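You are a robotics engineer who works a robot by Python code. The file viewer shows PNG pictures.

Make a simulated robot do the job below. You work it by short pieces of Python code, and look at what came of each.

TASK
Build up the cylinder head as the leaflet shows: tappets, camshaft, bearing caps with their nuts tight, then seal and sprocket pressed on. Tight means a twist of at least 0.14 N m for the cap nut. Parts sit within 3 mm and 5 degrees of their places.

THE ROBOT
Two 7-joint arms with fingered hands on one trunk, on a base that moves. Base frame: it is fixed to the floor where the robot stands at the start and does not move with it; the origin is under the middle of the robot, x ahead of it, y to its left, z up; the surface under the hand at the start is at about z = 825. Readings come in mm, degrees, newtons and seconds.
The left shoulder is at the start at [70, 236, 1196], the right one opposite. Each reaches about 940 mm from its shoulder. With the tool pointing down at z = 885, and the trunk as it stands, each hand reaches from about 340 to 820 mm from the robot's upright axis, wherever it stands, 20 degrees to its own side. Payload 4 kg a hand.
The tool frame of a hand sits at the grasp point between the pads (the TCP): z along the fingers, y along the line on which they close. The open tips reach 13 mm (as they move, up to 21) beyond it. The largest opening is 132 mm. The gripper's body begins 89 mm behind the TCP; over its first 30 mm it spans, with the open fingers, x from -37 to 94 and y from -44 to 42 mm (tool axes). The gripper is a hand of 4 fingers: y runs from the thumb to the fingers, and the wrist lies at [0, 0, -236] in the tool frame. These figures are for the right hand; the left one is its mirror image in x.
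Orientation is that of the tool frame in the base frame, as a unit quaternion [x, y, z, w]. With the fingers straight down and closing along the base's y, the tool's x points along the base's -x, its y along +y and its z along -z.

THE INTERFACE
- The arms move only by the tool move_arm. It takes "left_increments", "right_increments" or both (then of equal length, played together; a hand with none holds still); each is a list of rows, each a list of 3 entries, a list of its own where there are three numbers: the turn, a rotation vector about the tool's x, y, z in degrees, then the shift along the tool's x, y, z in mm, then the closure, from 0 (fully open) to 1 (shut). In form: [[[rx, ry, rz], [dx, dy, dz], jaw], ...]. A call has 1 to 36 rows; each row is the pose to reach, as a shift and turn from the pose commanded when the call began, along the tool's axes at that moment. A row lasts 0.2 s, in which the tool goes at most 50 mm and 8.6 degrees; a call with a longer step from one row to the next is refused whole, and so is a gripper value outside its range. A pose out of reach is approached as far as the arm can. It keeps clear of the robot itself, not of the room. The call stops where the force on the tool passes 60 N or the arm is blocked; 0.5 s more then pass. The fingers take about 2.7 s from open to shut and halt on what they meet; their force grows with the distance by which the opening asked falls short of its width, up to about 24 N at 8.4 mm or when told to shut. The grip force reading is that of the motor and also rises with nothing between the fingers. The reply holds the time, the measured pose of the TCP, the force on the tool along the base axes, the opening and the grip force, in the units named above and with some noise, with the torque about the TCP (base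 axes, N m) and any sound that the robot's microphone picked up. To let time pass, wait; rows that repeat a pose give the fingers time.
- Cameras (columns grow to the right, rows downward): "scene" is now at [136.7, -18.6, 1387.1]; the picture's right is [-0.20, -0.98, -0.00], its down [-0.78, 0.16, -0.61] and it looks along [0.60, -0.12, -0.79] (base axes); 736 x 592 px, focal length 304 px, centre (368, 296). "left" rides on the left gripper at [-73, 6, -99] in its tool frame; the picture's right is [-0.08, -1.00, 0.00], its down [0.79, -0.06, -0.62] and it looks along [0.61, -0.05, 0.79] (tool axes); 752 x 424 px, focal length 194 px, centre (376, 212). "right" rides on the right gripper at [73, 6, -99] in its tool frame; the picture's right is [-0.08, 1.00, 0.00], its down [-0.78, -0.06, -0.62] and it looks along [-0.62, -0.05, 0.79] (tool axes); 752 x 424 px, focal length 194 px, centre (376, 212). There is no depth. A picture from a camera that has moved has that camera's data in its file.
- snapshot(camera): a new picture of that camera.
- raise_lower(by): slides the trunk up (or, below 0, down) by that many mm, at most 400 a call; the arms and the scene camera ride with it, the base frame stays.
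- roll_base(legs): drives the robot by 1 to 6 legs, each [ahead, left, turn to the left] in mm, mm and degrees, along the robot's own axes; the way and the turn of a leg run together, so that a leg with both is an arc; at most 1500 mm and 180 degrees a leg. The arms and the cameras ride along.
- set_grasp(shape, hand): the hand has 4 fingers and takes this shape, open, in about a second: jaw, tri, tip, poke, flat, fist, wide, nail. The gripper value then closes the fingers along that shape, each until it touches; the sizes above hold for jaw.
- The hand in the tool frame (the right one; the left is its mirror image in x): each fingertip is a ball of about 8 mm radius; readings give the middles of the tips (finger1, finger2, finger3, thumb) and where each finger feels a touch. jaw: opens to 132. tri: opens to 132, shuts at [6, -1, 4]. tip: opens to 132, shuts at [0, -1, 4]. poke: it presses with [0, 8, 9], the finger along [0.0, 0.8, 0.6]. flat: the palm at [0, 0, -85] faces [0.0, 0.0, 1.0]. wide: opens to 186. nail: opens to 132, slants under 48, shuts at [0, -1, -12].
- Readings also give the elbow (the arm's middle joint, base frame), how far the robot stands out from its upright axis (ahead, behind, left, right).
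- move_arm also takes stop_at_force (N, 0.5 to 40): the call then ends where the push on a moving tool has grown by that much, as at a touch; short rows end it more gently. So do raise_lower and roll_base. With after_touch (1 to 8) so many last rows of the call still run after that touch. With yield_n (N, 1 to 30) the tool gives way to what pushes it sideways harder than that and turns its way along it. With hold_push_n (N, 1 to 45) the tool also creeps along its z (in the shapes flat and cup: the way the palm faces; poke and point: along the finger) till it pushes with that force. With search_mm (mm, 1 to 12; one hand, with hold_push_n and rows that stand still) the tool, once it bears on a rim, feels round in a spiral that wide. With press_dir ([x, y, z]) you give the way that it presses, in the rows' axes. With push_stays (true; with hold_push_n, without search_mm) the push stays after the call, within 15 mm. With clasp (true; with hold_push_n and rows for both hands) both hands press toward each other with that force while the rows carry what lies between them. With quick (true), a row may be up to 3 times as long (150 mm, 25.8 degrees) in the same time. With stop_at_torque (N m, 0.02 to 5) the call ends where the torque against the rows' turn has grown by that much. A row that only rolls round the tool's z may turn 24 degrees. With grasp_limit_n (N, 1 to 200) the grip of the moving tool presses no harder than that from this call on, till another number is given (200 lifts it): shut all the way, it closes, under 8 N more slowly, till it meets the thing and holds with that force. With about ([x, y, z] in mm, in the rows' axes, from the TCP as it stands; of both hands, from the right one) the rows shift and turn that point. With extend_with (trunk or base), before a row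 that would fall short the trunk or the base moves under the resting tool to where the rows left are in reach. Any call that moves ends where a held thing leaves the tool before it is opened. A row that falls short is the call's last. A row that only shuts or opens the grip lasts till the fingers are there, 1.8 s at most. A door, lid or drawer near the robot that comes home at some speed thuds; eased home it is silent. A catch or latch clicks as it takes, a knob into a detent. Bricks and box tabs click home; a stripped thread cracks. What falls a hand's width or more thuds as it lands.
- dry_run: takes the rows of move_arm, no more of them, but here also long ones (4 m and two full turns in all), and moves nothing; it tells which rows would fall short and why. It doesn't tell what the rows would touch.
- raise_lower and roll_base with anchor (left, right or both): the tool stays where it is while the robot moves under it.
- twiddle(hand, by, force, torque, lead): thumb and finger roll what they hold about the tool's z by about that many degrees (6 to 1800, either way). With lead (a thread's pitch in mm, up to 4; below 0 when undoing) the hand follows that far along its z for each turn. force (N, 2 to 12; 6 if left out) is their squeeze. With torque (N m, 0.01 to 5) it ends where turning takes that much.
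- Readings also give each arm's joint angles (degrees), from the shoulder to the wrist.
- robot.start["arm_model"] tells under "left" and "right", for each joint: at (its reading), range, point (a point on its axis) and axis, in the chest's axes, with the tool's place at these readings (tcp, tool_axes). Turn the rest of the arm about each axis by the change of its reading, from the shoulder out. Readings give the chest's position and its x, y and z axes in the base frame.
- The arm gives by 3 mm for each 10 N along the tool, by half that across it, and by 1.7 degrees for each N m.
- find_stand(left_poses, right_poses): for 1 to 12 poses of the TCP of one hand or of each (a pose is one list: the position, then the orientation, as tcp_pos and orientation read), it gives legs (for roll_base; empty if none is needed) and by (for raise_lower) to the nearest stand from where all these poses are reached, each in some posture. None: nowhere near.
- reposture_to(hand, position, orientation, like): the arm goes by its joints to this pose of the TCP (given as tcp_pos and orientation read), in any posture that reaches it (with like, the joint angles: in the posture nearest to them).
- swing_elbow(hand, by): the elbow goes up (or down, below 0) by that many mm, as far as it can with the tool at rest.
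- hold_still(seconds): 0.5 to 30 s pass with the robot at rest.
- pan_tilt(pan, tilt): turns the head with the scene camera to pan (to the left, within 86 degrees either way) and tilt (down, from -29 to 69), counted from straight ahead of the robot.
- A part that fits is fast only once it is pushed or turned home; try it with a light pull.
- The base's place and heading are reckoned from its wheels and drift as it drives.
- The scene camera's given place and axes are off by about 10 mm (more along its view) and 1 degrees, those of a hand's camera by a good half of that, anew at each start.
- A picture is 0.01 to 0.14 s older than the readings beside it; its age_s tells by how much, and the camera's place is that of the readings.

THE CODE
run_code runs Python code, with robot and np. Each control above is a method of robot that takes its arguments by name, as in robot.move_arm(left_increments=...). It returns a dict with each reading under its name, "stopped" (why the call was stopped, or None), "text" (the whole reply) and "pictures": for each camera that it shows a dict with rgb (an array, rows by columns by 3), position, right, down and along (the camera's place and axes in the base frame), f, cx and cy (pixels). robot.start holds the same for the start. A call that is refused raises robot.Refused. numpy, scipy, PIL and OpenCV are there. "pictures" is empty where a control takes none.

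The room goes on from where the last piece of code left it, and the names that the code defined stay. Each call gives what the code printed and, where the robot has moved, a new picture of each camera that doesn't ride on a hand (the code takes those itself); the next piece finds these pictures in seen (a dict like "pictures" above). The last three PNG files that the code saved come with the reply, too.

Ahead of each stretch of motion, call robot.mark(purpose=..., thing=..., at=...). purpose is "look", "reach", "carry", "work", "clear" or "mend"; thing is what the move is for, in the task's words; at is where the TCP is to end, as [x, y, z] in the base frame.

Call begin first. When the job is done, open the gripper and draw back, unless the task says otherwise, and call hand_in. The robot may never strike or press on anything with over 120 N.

Request:
begin()

```text
The code runs in /workdir/runs/start0.
time: 0.0
left_tcp_pos: [484.2, 46.5, 1154.3]
left_orientation: [-0.001, 1.0, 0.0, -0.001]
left_contact_force: [0.7, -0.6, -0.5]
left_ft_torque: [0.07, -0.01, 0.01]
left_finger_gap: 131.6
left_grip_force: 0.1
left_shape: jaw
left_fingertips: [[-22.7, 73.9, 5.0], [0.3, 73.7, 5.3], [22.7, 74.3, 5.2], [1.1, -76.0, 4.3]]
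left_joint angles: [138.0, 13.8, -107.8, 93.1, -83.7, 45.9, -105.6]
left_elbow: [305.5, 289.9, 1445.9]
right_tcp_pos: [476.0, -418.5, 1131.4]
right_orientation: [0.0, 1.0, 0.001, -0.001]
right_contact_force: [0.0, -0.1, 0.1]
right_ft_torque: [-0.01, 0.02, -0.01]
right_finger_gap: 131.8
right_grip_force: 0.0
right_shape: jaw
right_fingertips: [[23.0, 73.4, 5.5], [0.4, 73.8, 5.1], [-22.9, 73.7, 4.9], [0.7, -74.3, 3.2]]
right_joint angles: [-15.2, 141.2, 17.8, 99.6, -73.8, 46.8, 32.2]
right_elbow: [171.4, -445.3, 1455.7]
trunk travel left (down, up): [-675.0, 265.0]
robot x, y, heading: [-0.6, 0.3, -0.1]
stands out: [583.0, 288.0, 358.0, 529.0]
chest position: [4.7, -1.9, 1195.4]
chest axes: [[1.0, 0.0, -0.0031], [0.0, 1.0, 0.0012], [0.0031, -0.0012, 1.0]]
head pan, tilt: [-11.6, 52.2]
at 0 s; pictures: scene
```

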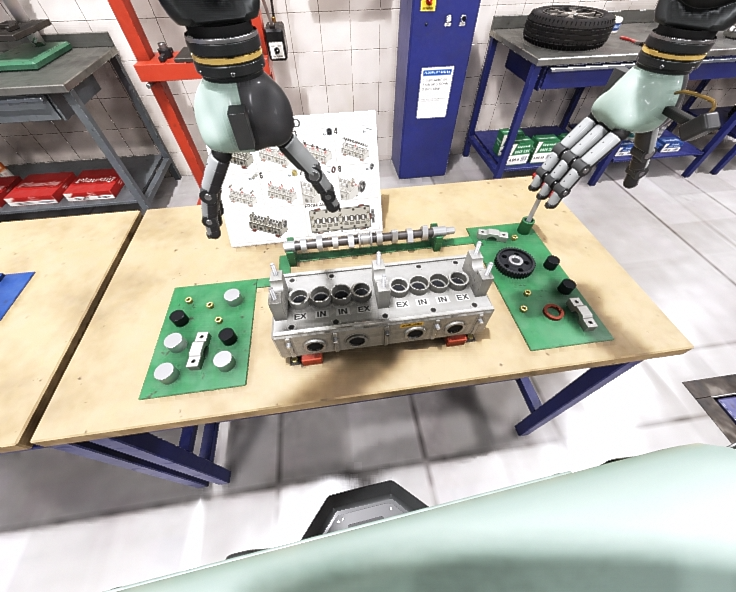

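```python
from PIL import Image
import cv2, os, json
print(os.getcwd())
print(robot.start.keys())
for k,v in robot.start.items():
    if k not in('pictures','text'): print(k, v)
pics={}
for c in ['scene','left','right']:
    r=robot.snapshot(camera=c)
    p=r['pictures'][c]
    pics[c]=p
    print(c,{k:v for k,v in p.items() if k!='rgb'})
    im=Image.fromarray(p['rgb'])
    im.resize((im.width*2,im.height*2),Image.LANCZOS).save(f'{c}0.png')
```

```text
/workdir/runs/start0
dict_keys(['stopped', 'text', 'time', 'left_tcp_pos', 'left_orientation', 'left_contact_force', 'left_ft_torque', 'left_finger_gap', 'left_grip_force', 'left_shape', 'left_fingertips', 'left_joint angles', 'left_elbow', 'right_tcp_pos', 'right_orientation', 'right_contact_force', 'right_ft_torque', 'right_finger_gap', 'right_grip_force', 'right_shape', 'right_fingertips', 'right_joint angles', 'right_elbow', 'trunk travel left (down, up)', 'robot x, y, heading', 'stands out', 'chest position', 'chest axes', 'head pan, tilt', 'pictures', 'arm_model'])
stopped None
time 0.0
left_tcp_pos [484.2, 46.5, 1154.3]
left_orientation [-0.001, 1.0, 0.0, -0.001]
left_contact_force [0.7, -0.6, -0.5]
left_ft_torque [0.07, -0.01, 0.01]
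left_finger_gap 131.6
left_grip_force 0.1
left_shape jaw
left_fingertips [[-22.7, 73.9, 5.0], [0.3, 73.7, 5.3], [22.7, 74.3, 5.2], [1.1, -76.0, 4.3]]
left_joint angles [138.0, 13.8, -107.8, 93.1, -83.7, 45.9, -105.6]
left_elbow [305.5, 289.9, 1445.9]
right_tcp_pos [476.0, -418.5, 1131.4]
right_orientation [0.0, 1.0, 0.001, -0.001]
right_contact_force [0.0, -0.1, 0.1]
right_ft_torque [-0.01, 0.02, -0.01]
right_finger_gap 131.8
right_grip_force 0.0
right_shape jaw
right_fingertips [[23.0, 73.4, 5.5], [0.4, 73.8, 5.1], [-22.9, 73.7, 4.9], [0.7, -74.3, 3.2]]
right_joint angles [-15.2, 141.2, 17.8, 99.6, -73.8, 46.8, 32.2]
right_elbow [171.4, -445.3, 1455.7]
trunk travel left (down, up) [-675.0, 265.0]
robot x, y, heading [-0.6, 0.3, -0.1]
stands out [583.0, 288.0, 358.0, 529.0]
chest position [4.7, -1.9, 1195.4]
chest axes [[1.0, 0.0, -0.0031], [0.0, 1.0, 0.0012], [0.0031, -0.0012, 1.0]]
head pan, tilt [-11.6, 52.2]
arm_model {'left': {'at': [138.05, 13.76, -107.84, 93.13, -83.68, 45.89, -105.58], 'range': [[-66.0, 170.0], [-23.0, 147.0], [-147.0, 147.0], [2.0, 144.0], [-84.0, 84.0], [-115.0, 115.0], [-172.0, 172.0]], 'point': [[66.3, 163.7, 0.3], [66.3, 236.9, 0.2], [133.7, 261.8, 75.7], [303.0, 290.8, 250.7], [420.1, 34.4, 252.7], [474.7, 49.4, 198.3], [474.9, 49.4, 143.3]], 'axis': [[0.0, -1.0, 0.0012], [-0.7458, 0.0008, 0.6662], [-0.6471, -0.2387, -0.7241], [0.6614, 0.2967, -0.6888], [-0.6668, -0.1879, -0.7212], [-0.2685, 0.9633, -0.0027], [-0.0052, 0.0014, 1.0]], 'slides': [False, False, False, False, False, False, False], 'tcp': [475.9, 49.1, -38.0], 'tool_axes': [[-1.0, 0.0, -0.0052], [0.0, 1.0, -0.0014], [0.0052, -0.0014, -1.0]]}, 'right': {'at': [-15.24, 141.16, 17.81, 99.56, -73.76, 46.85, 32.21], 'range': [[-66.0, 170.0], [-23.0, 147.0], [-147.0, 147.0], [2.0, 144.0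], [-84.0, 84.0], [-115.0, 115.0], [-172.0, 172.0]], 'point': [[66.3, -160.9, 0.7], [66.3, -234.1, 0.8], [87.4, -299.4, 79.2], [167.0, -444.2, 260.3], [436.7, -367.4, 231.0], [467.5, -415.9, 177.5], [467.8, -415.9, 122.5]], 'axis': [[0.0, -1.0, 0.0012], [-0.9656, 0.0003, 0.2599], [0.2025, -0.6262, 0.7529], [-0.1401, 0.7424, 0.6551], [0.3606, -0.578, 0.7321], [0.8462, 0.5329, 0.0039], [0.0053, -0.001, -1.0]], 'slides': [False, False, False, False, False, False, False], 'tcp': [468.7, -416.1, -58.8], 'tool_axes': [[-1.0, 0.0002, -0.0053], [0.0002, 1.0, -0.001], [0.0053, -0.001, -1.0]]}}
scene {'position': array([ 136.7,  -18.6, 1387.1]), 'right': array([-2.018e-01, -9.794e-01, -5.000e-04]), 'down': array([-0.7762,  0.1603, -0.6098]), 'along': array([ 0.5973, -0.1227, -0.7926]), 'f': 304.2, 'cx': 368.0, 'cy': 296.0, 'age_s': 0.043}
left {'position': array([ 555.6,   52.4, 1254.1]), 'right': array([ 0.0761, -0.9971, -0.0018]), 'down': array([-0.7846, -0.0611,  0.617 ]), 'along': array([-0.6153, -0.0456, -0.7869]), 'f': 194.3, 'cx': 376.0, 'cy': 212.0, 'age_s': 0.034}
right {'position': array([ 402.1, -412.1, 1230.6]), 'right': array([0.0775, 0.997 , 0.0023]), 'down': array([ 0.7848, -0.0624,  0.6165]), 'along': array([ 0.6148, -0.0459, -0.7873]), 'f': 194.3, 'cx': 376.0, 'cy': 212.0, 'age_s': 0.015}
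at 0 s; pictures: scene0.png, left0.png, right0.png
```

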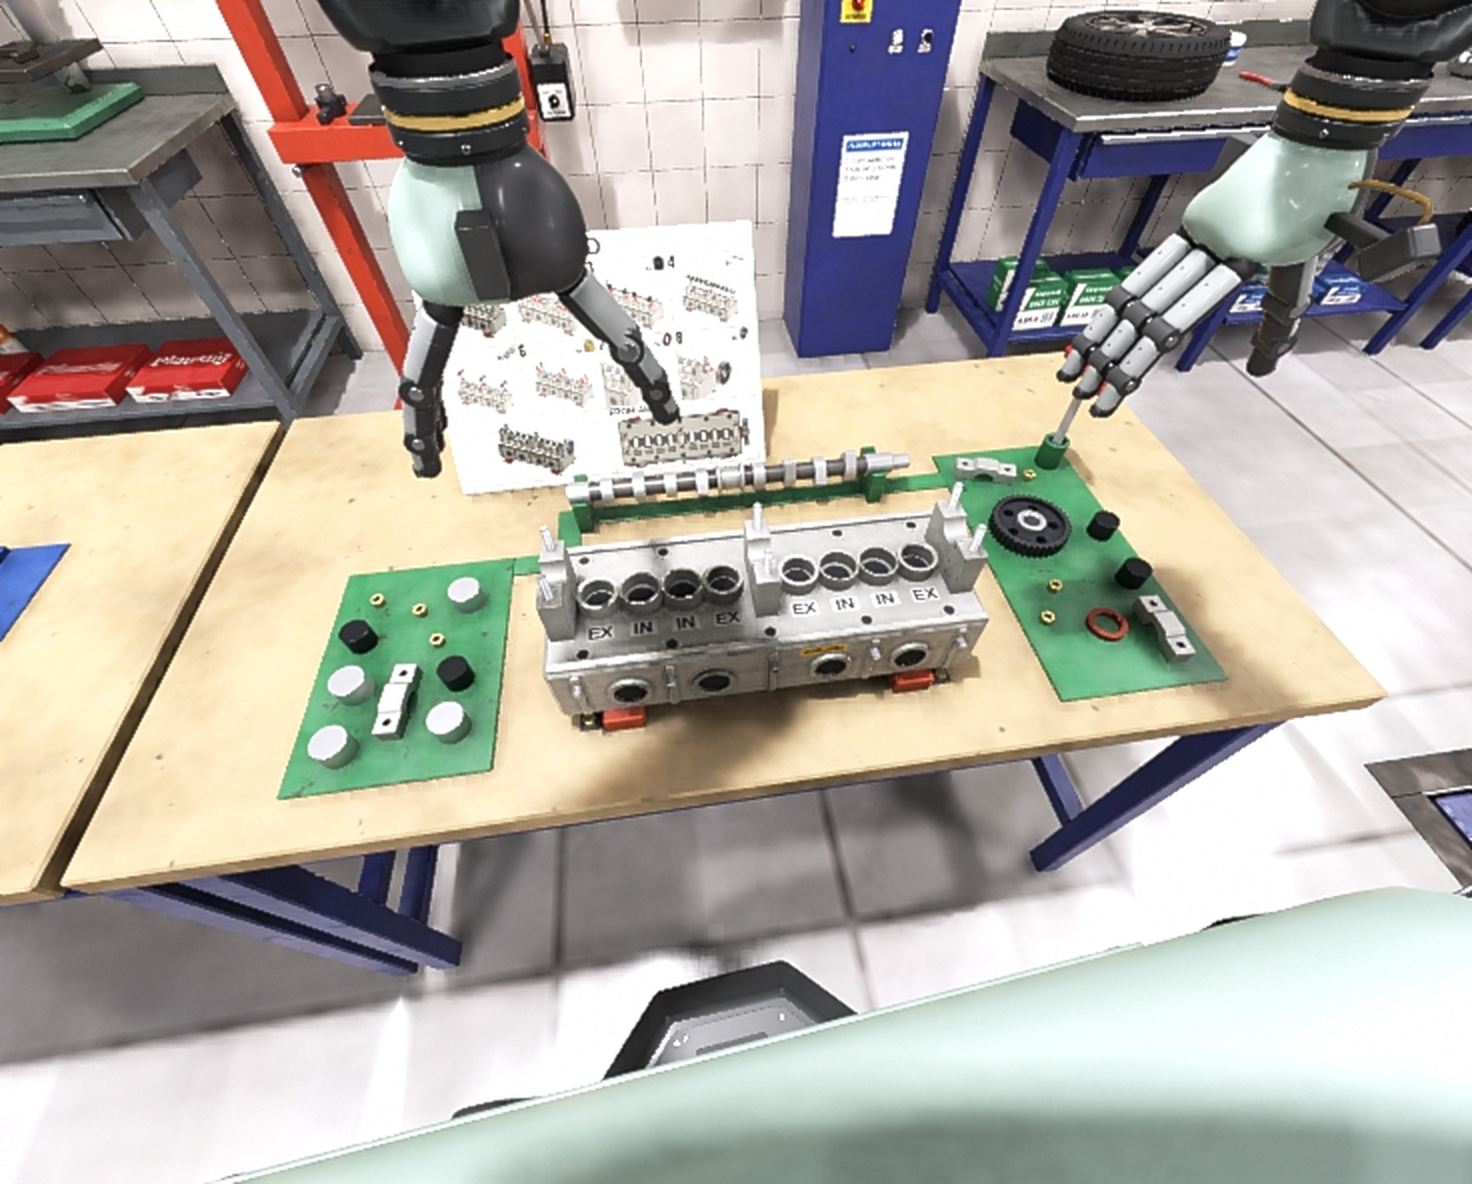

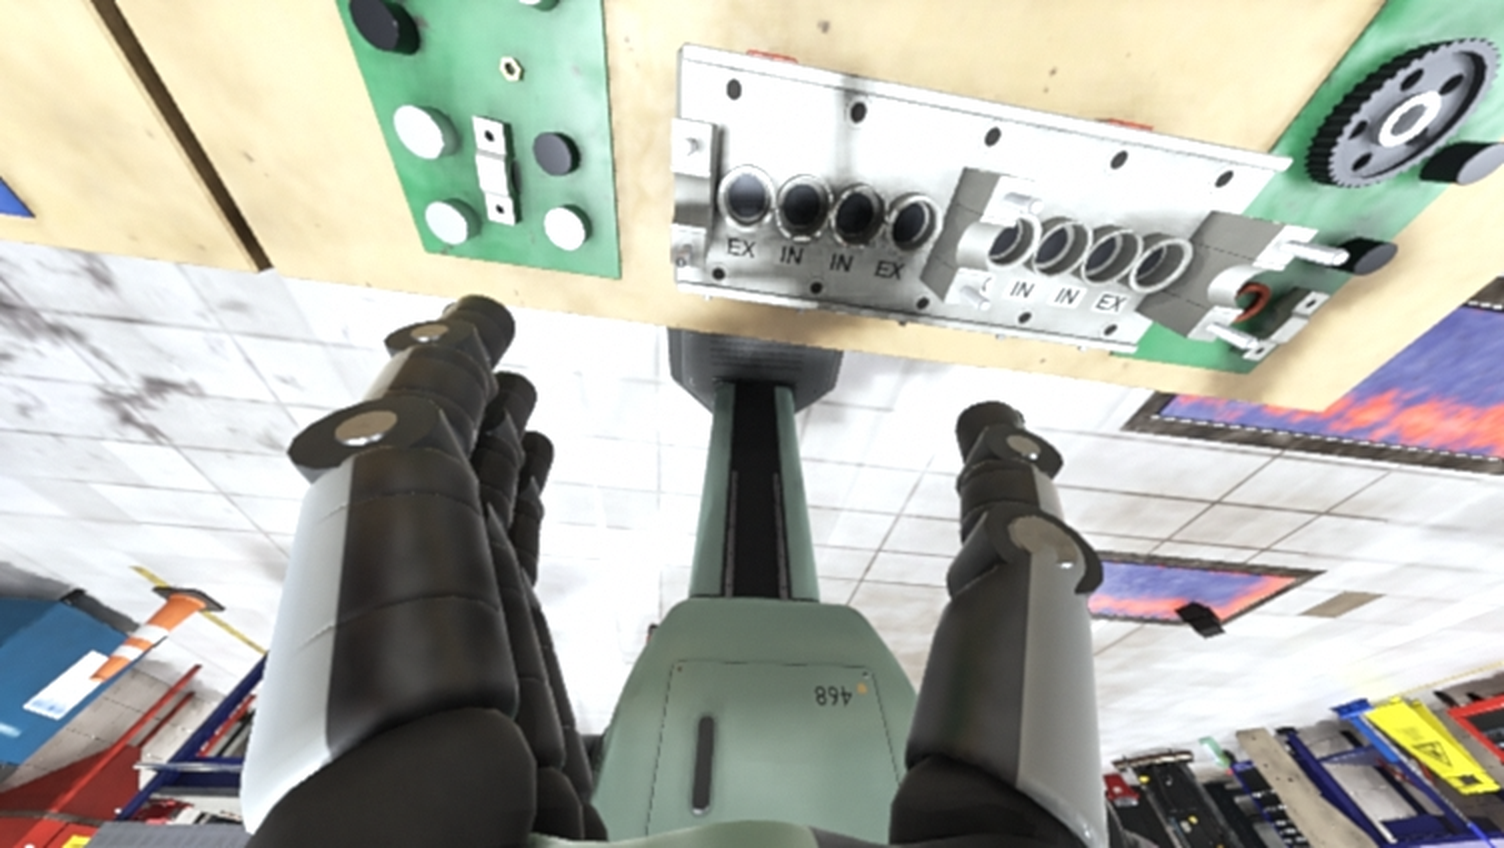

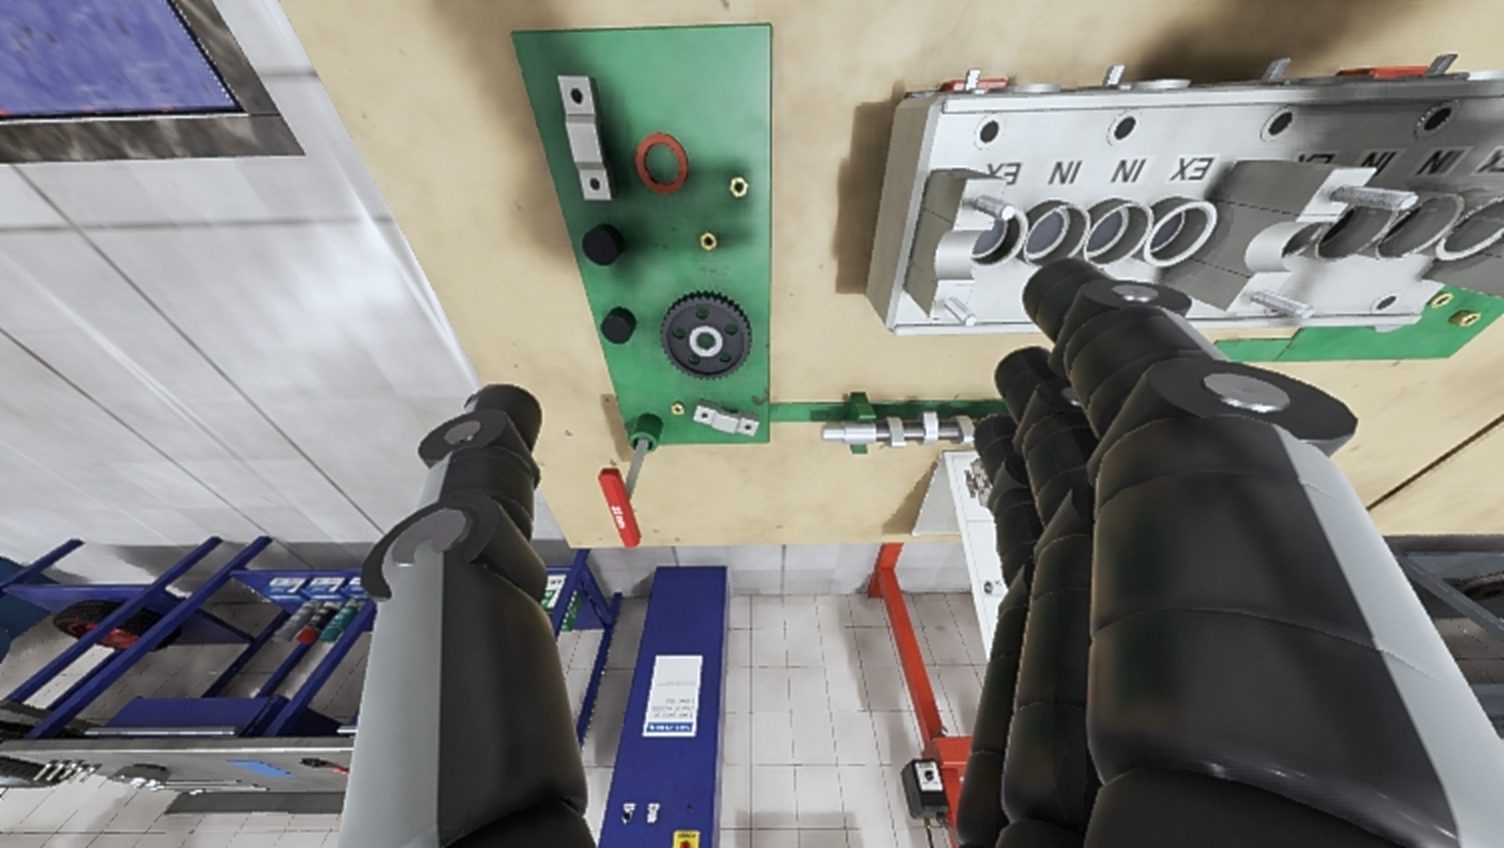

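```python
from scipy.spatial.transform import Rotation as Rot, Slerp
def crop(p,box,s=5,name='crop.png',grid=0):
    im=Image.fromarray(p['rgb']).crop(box)
    im=im.resize((im.width*s,im.height*s),Image.BICUBIC)
    if grid:
        from PIL import ImageDraw
        d=ImageDraw.Draw(im)
        for u in range((box[0]//grid+1)*grid,box[2],grid):
            x=(u-box[0]+0.5)*s; d.line([(x,0),(x,8)],fill=(255,0,0)); d.text((x+2,8),str(u),fill=(255,0,0))
            for v in range((box[1]//grid+1)*grid,box[3],grid):
                y=(v-box[1]+0.5)*s; d.point([(x,y),(x+1,y),(x-1,y),(x,y+1),(x,y-1)],fill=(255,0,0))
        for v in range((box[1]//grid+1)*grid,box[3],grid):
            y=(v-box[1]+0.5)*s; d.line([(0,y),(8,y)],fill=(255,0,0)); d.text((10,y-4),str(v),fill=(255,0,0))
    im.save(name)
def ray(p,u,v):
    d=p['along']+p['right']*(u-p['cx'])/p['f']+p['down']*(v-p['cy'])/p['f']
    return np.array(p['position'],float),d/np.linalg.norm(d)
def onz(p,u,v,z):
    o,d=ray(p,u,v); return o+d*(z-o[2])/d[2]
def proj(p,X):
    X=np.asarray(X,float)-p['position']
    zc=X@p['along']
    return np.stack([p['cx']+p['f']*(X@p['right'])/zc,p['cy']+p['f']*(X@p['down'])/zc],-1)
def tri(obs):
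    A=np.zeros((3,3));b=np.zeros(3)
    for p,u,v in obs:
        o,d=ray(p,u,v);M=np.eye(3)-np.outer(d,d);A+=M;b+=M@o
    X=np.linalg.solve(A,b)
    return X,[np.round(proj(p,X)-[u,v],1) for p,u,v in obs]
np.set_printoptions(precision=1,suppress=True,linewidth=160)
crop(pics['scene'],(205,100,395,255),7,'a.png')
crop(pics['scene'],(250,205,520,380),5,'b.png',20)
crop(pics['scene'],(440,160,640,360),6,'c.png',20)
S=pics['scene']
for n,(u,v) in dict(leafBL=(231,246),leafBR=(382,233),matL1=(139,399),matL2=(246,385),matL3=(256,279),matR1=(531,350),matR2=(613,340),tableFR=(692,348)).items():
    print(n,onz(S,u,v,825))
```

```text
leafBL [799.2 218.6 825. ]
leafBR [ 768.3 -188.1  825. ]
matL1 [410.5 357.9 825. ]
matL2 [397.9 164.9 825. ]
matL3 [666.7 151.1 825. ]
matR1 [ 355.9 -404.7  825. ]
matR2 [ 342.4 -585.2  825. ]
tableFR [ 293.1 -731.7  825. ]
at 0 s; pictures: a.png, b.png, c.png
```

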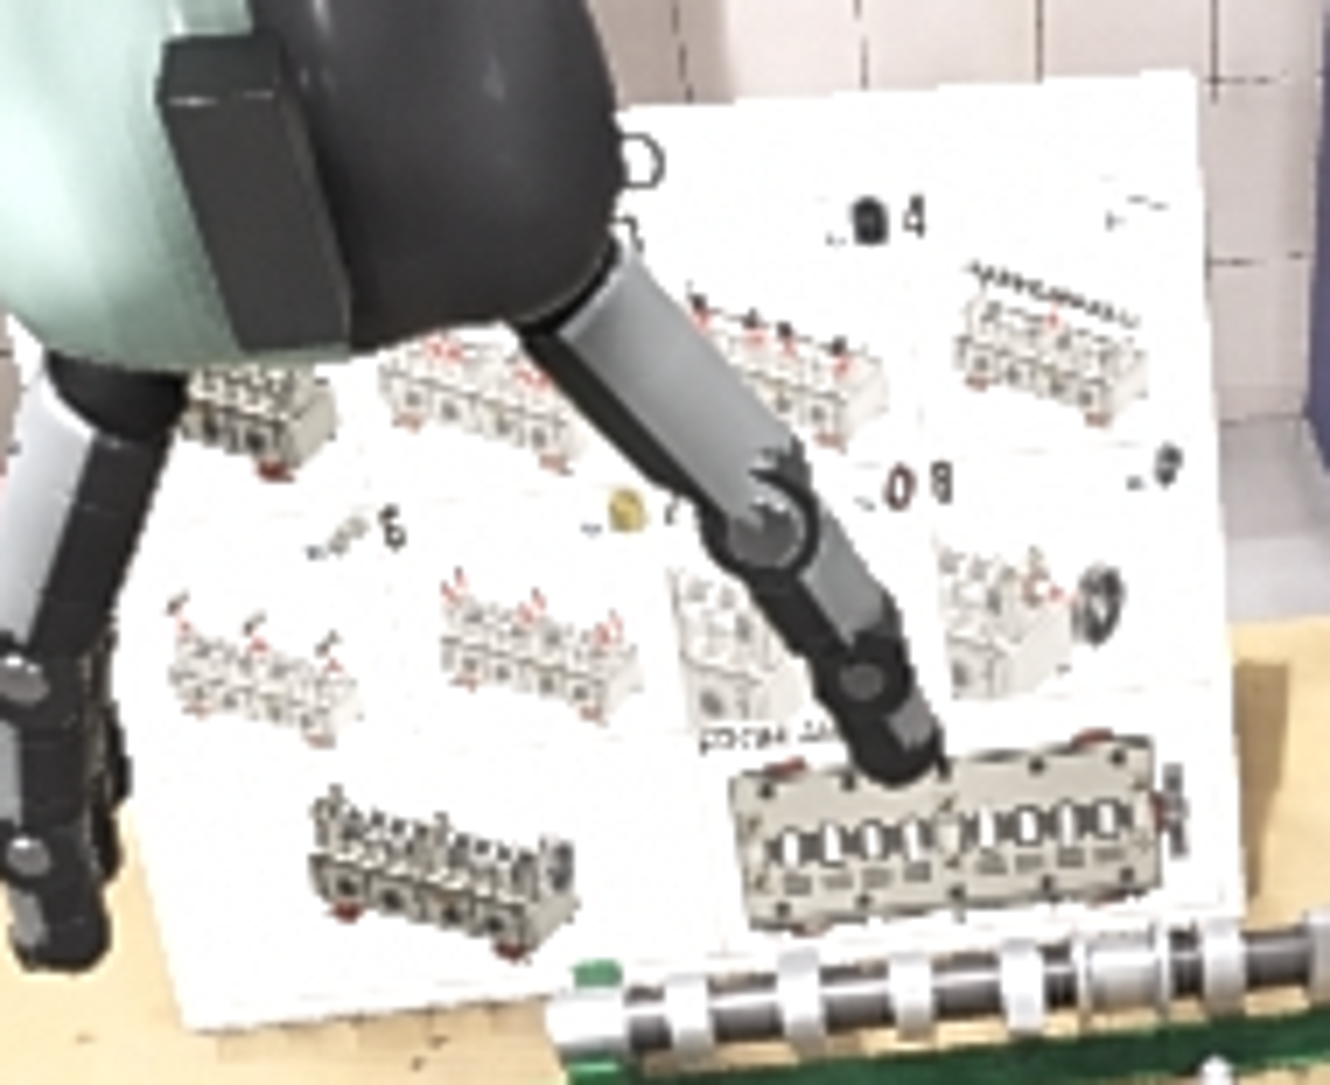

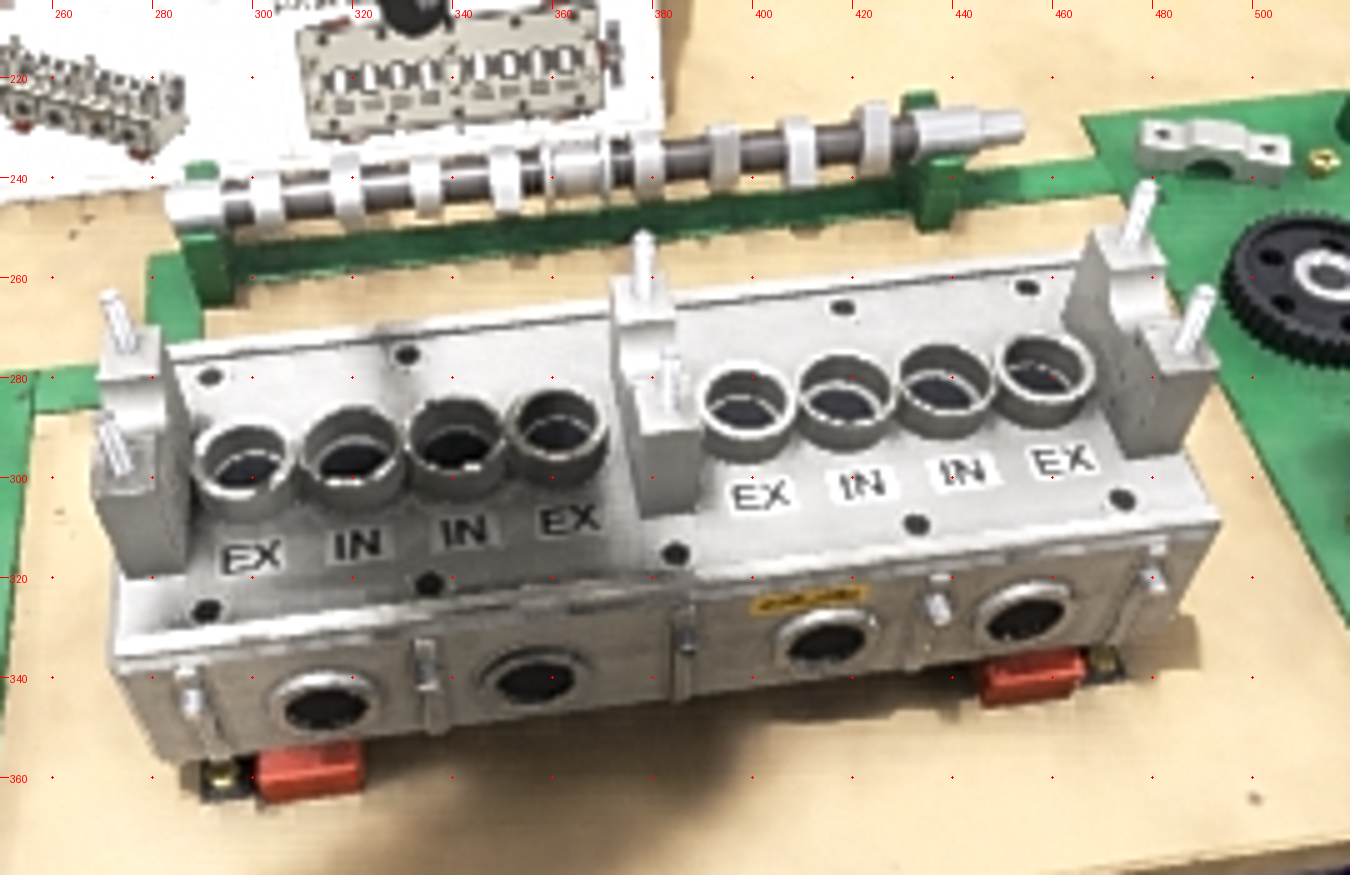

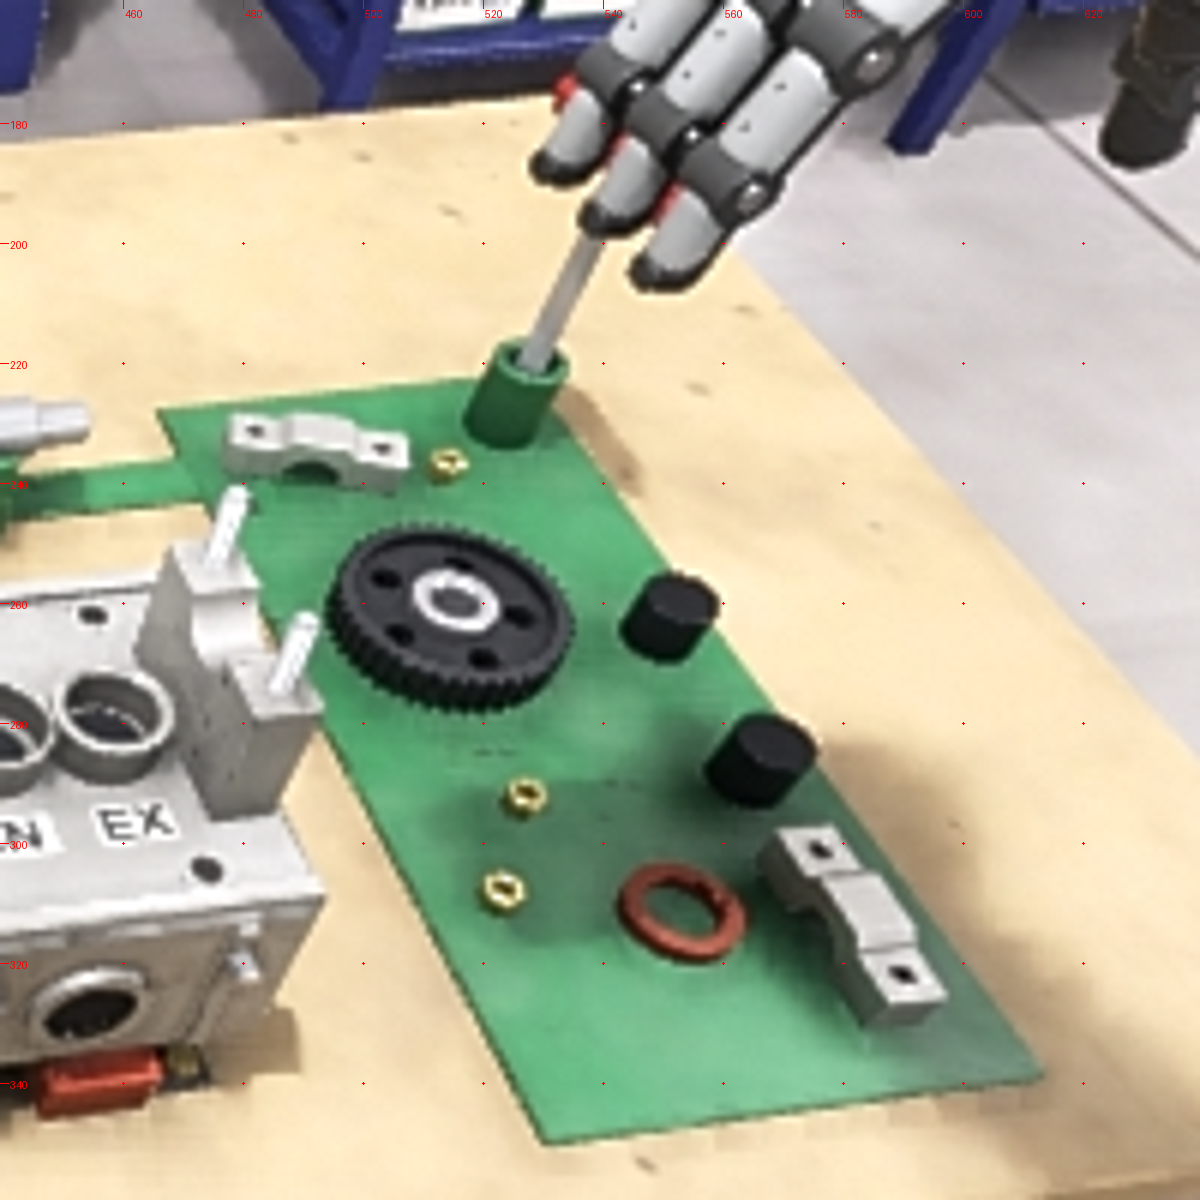

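```python
import pickle
LOG=[]
def snap(c,n=3,tag=None):
    rs=[robot.snapshot(camera=c) for i in range(n)]
    ps=[r['pictures'][c] for r in rs]
    p=dict(ps[-1])
    p['rgb']=np.clip(np.mean([q['rgb'].astype(float) for q in ps],0)+.5,0,255).astype(np.uint8)
    for k in('position','right','down','along'):
        p[k]=np.mean([q[k] for q in ps],0)
    p['cam']=c
    p['all']=[{k:q[k] for k in('position','right','down','along')} for q in ps]
    p['read']=[{k:v for k,v in r.items() if k not in('pictures','text')} for r in rs]
    if tag: P[tag]=p
    return p
P={}
for c in ['scene','left','right']:
    p=snap(c,6,c[0].upper()+'0')
    print(c,[np.round(q['position'],1) for q in p['all']])
print(p['read'][0])
crop(P['L0'],(320,0,752,200),3,'a.png',20)
crop(P['R0'],(420,10,752,200),4,'b.png',20)
crop(P['R0'],(240,0,440,290),4,'c.png',20)
```

```text
scene [array([ 136.7,  -18.6, 1387.1]), array([ 136.7,  -18.6, 1387.1]), array([ 136.7,  -18.6, 1387.1]), array([ 136.7,  -18.6, 1387.1]), array([ 136.7,  -18.6, 1387.1]), array([ 136.7,  -18.6, 1387.1])]
left [array([ 555.6,   52.4, 1254.1]), array([ 555.6,   52.4, 1254.1]), array([ 555.6,   52.4, 1254.1]), array([ 555.6,   52.4, 1254.1]), array([ 555.6,   52.4, 1254.1]), array([ 555.6,   52.4, 1254.1])]
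right [array([ 402.1, -412.1, 1230.6]), array([ 402.1, -412.1, 1230.6]), array([ 402.1, -412.1, 1230.6]), array([ 402.1, -412.1, 1230.6]), array([ 402.1, -412.1, 1230.6]), array([ 402.1, -412.1, 1230.6])]
{'stopped': None, 'taken': ''}
at 0 s; pictures: a.png, b.png, c.png
```

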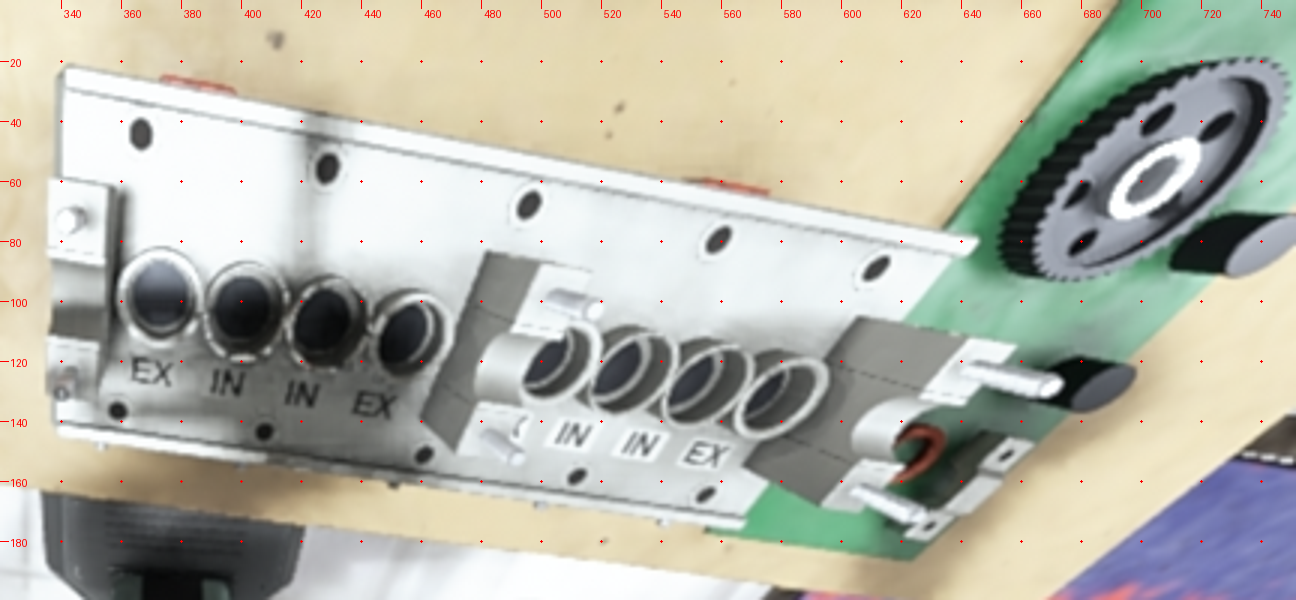

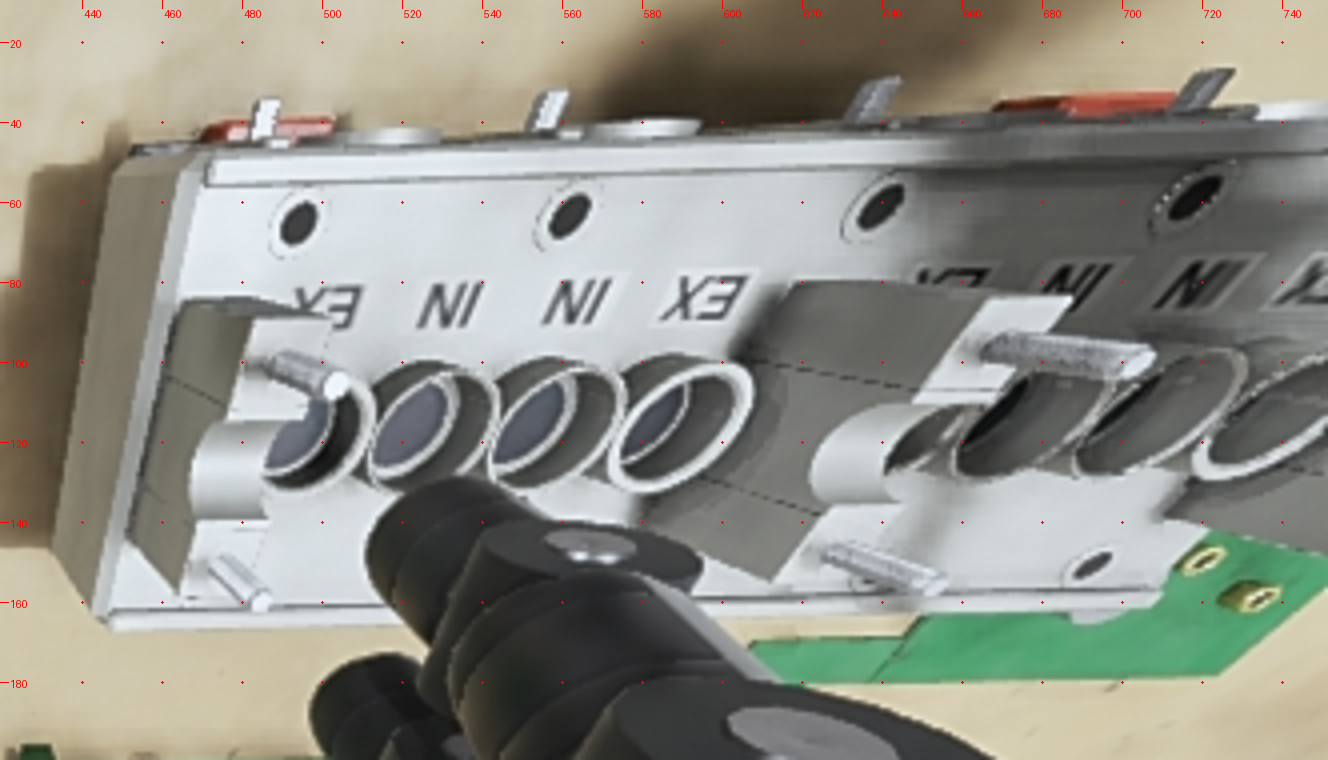

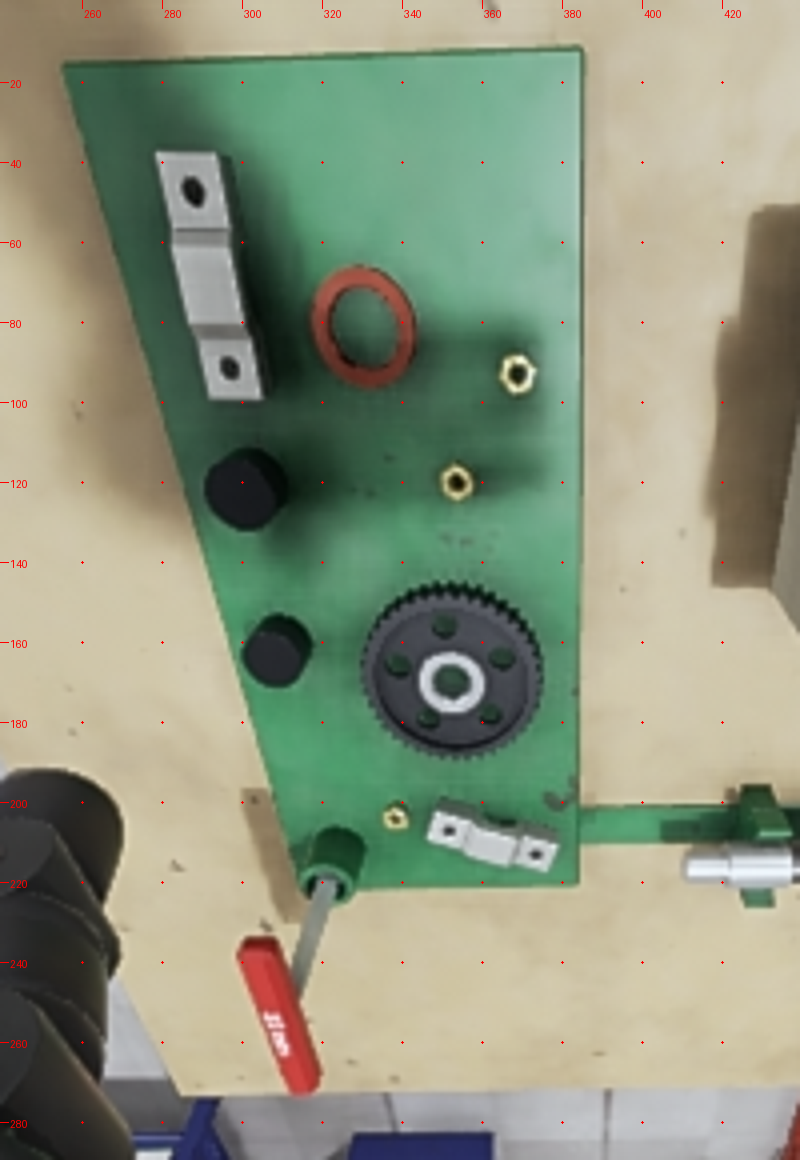

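```python
from scipy.optimize import least_squares
from scipy import ndimage as ndi
def blob(p,u,v,r=5,dark=True):
    g=p['rgb'].astype(float).mean(2)
    for it in range(3):
        ui,vi=int(round(u)),int(round(v))
        w=g[vi-r:vi+r+1,ui-r:ui+r+1]
        if not dark: w=-w
        yy,xx=np.mgrid[-r:r+1,-r:r+1]
        rr=np.hypot(xx,yy)
        bg=np.median(w[(rr>r-1.2)&(rr<=r+.3)]); lo=w[rr<2].min()
        m=np.clip((bg-w)/(bg-lo),0,1); m=np.clip((m-.25)/.5,0,1)
        lab,n=ndi.label(m>0); l=lab[r,r]
        if l==0: break
        m=m*(lab==l)
        u=ui+(m*xx).sum()/m.sum(); v=vi+(m*yy).sum()/m.sum()
    return float(u),float(v)
OBS={}
def add(tag,d,r=None,dark=True):
    for n,(u,v) in d.items():
        if r: 
            u2,v2=blob(P[tag],u,v,r,dark)
            if np.hypot(u2-u,v2-v)>1.5: print('moved',tag,n,round(u2-u,1),round(v2-v,1))
            u,v=u2,v2
        OBS.setdefault(n,{})[tag]=(u,v)
add('S0',dict(F1=(291.5,279.9),F2=(330.9,275.5),F4=(418.1,265.9),F5=(454.9,262.1),N1=(290.7,326.7),N2=(335.3,321.5),N3=(384.7,315.3),N4=(432.7,309.3),N5=(473.9,304.3)),4)
add('L0',dict(F1=(366.5,44.2),F2=(428.5,55.5),F3=(495.8,67.8),F4=(558.8,79.5),F5=(611.5,88.8),N1=(358.8,136.5),N2=(407.8,143.2),N3=(460.8,151.2),N4=(511.5,158.2),N5=(554.5,164.5)),7)
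add('R0',dict(N5=(494,65.3),N4=(561.8,63.5),N3=(639.5,61.3),N2=(718.3,58.8),F2=(692.3,150.8)),9)
crop(P['S0'],(125,265,275,410),8,'a.png',10)
crop(P['L0'],(160,0,330,150),7,'b.png',10)
crop(P['S0'],(455,205,625,360),7,'c.png',10)
for n,o in OBS.items():
    if len(o)>1: print(n,*tri([(P[t],*uv) for t,uv in o.items()]))
```

```text
moved L0 N3 -3.4 2.7
moved R0 N3 1.7 -1.6
F1 [571.8  60.5 906.2] [array([-3.2,  0.7]), array([ 4.8, -0.3])]
F2 [539.6 -11.4 966.2] [array([-9.8, -8.7]), array([-1.2, 25.8]), array([-26.6,   4.4])]
F4 [ 552.9 -214.   911.6] [array([ 0.2, -0.2]), array([-0.6,  0.1])]
F5 [ 547.3 -295.4  914.2] [array([ 0.6, -0.8]), array([-2.1,  0.4])]
N1 [451.5  67.3 914.4] [array([-4. ,  0.8]), array([ 4.2, -0.2])]
N2 [439.7 -12.1 932.5] [array([-5.3, -1.2]), array([1.6, 7. ]), array([-16.8,   7.6])]
N3 [ 431.6 -100.7  933. ] [array([-4.8, -0.1]), array([1.8, 5.3]), array([-10.6,   5.6])]
N4 [ 428.9 -193.5  932.6] [array([-3.3, -1.3]), array([-1.8,  6. ]), array([-9.1,  6.3])]
N5 [ 424.4 -273.2  932. ] [array([-2.7, -1.2]), array([-3.2,  5.3]), array([-6.4,  6. ])]
at 0 s; pictures: a.png, b.png, c.png
```

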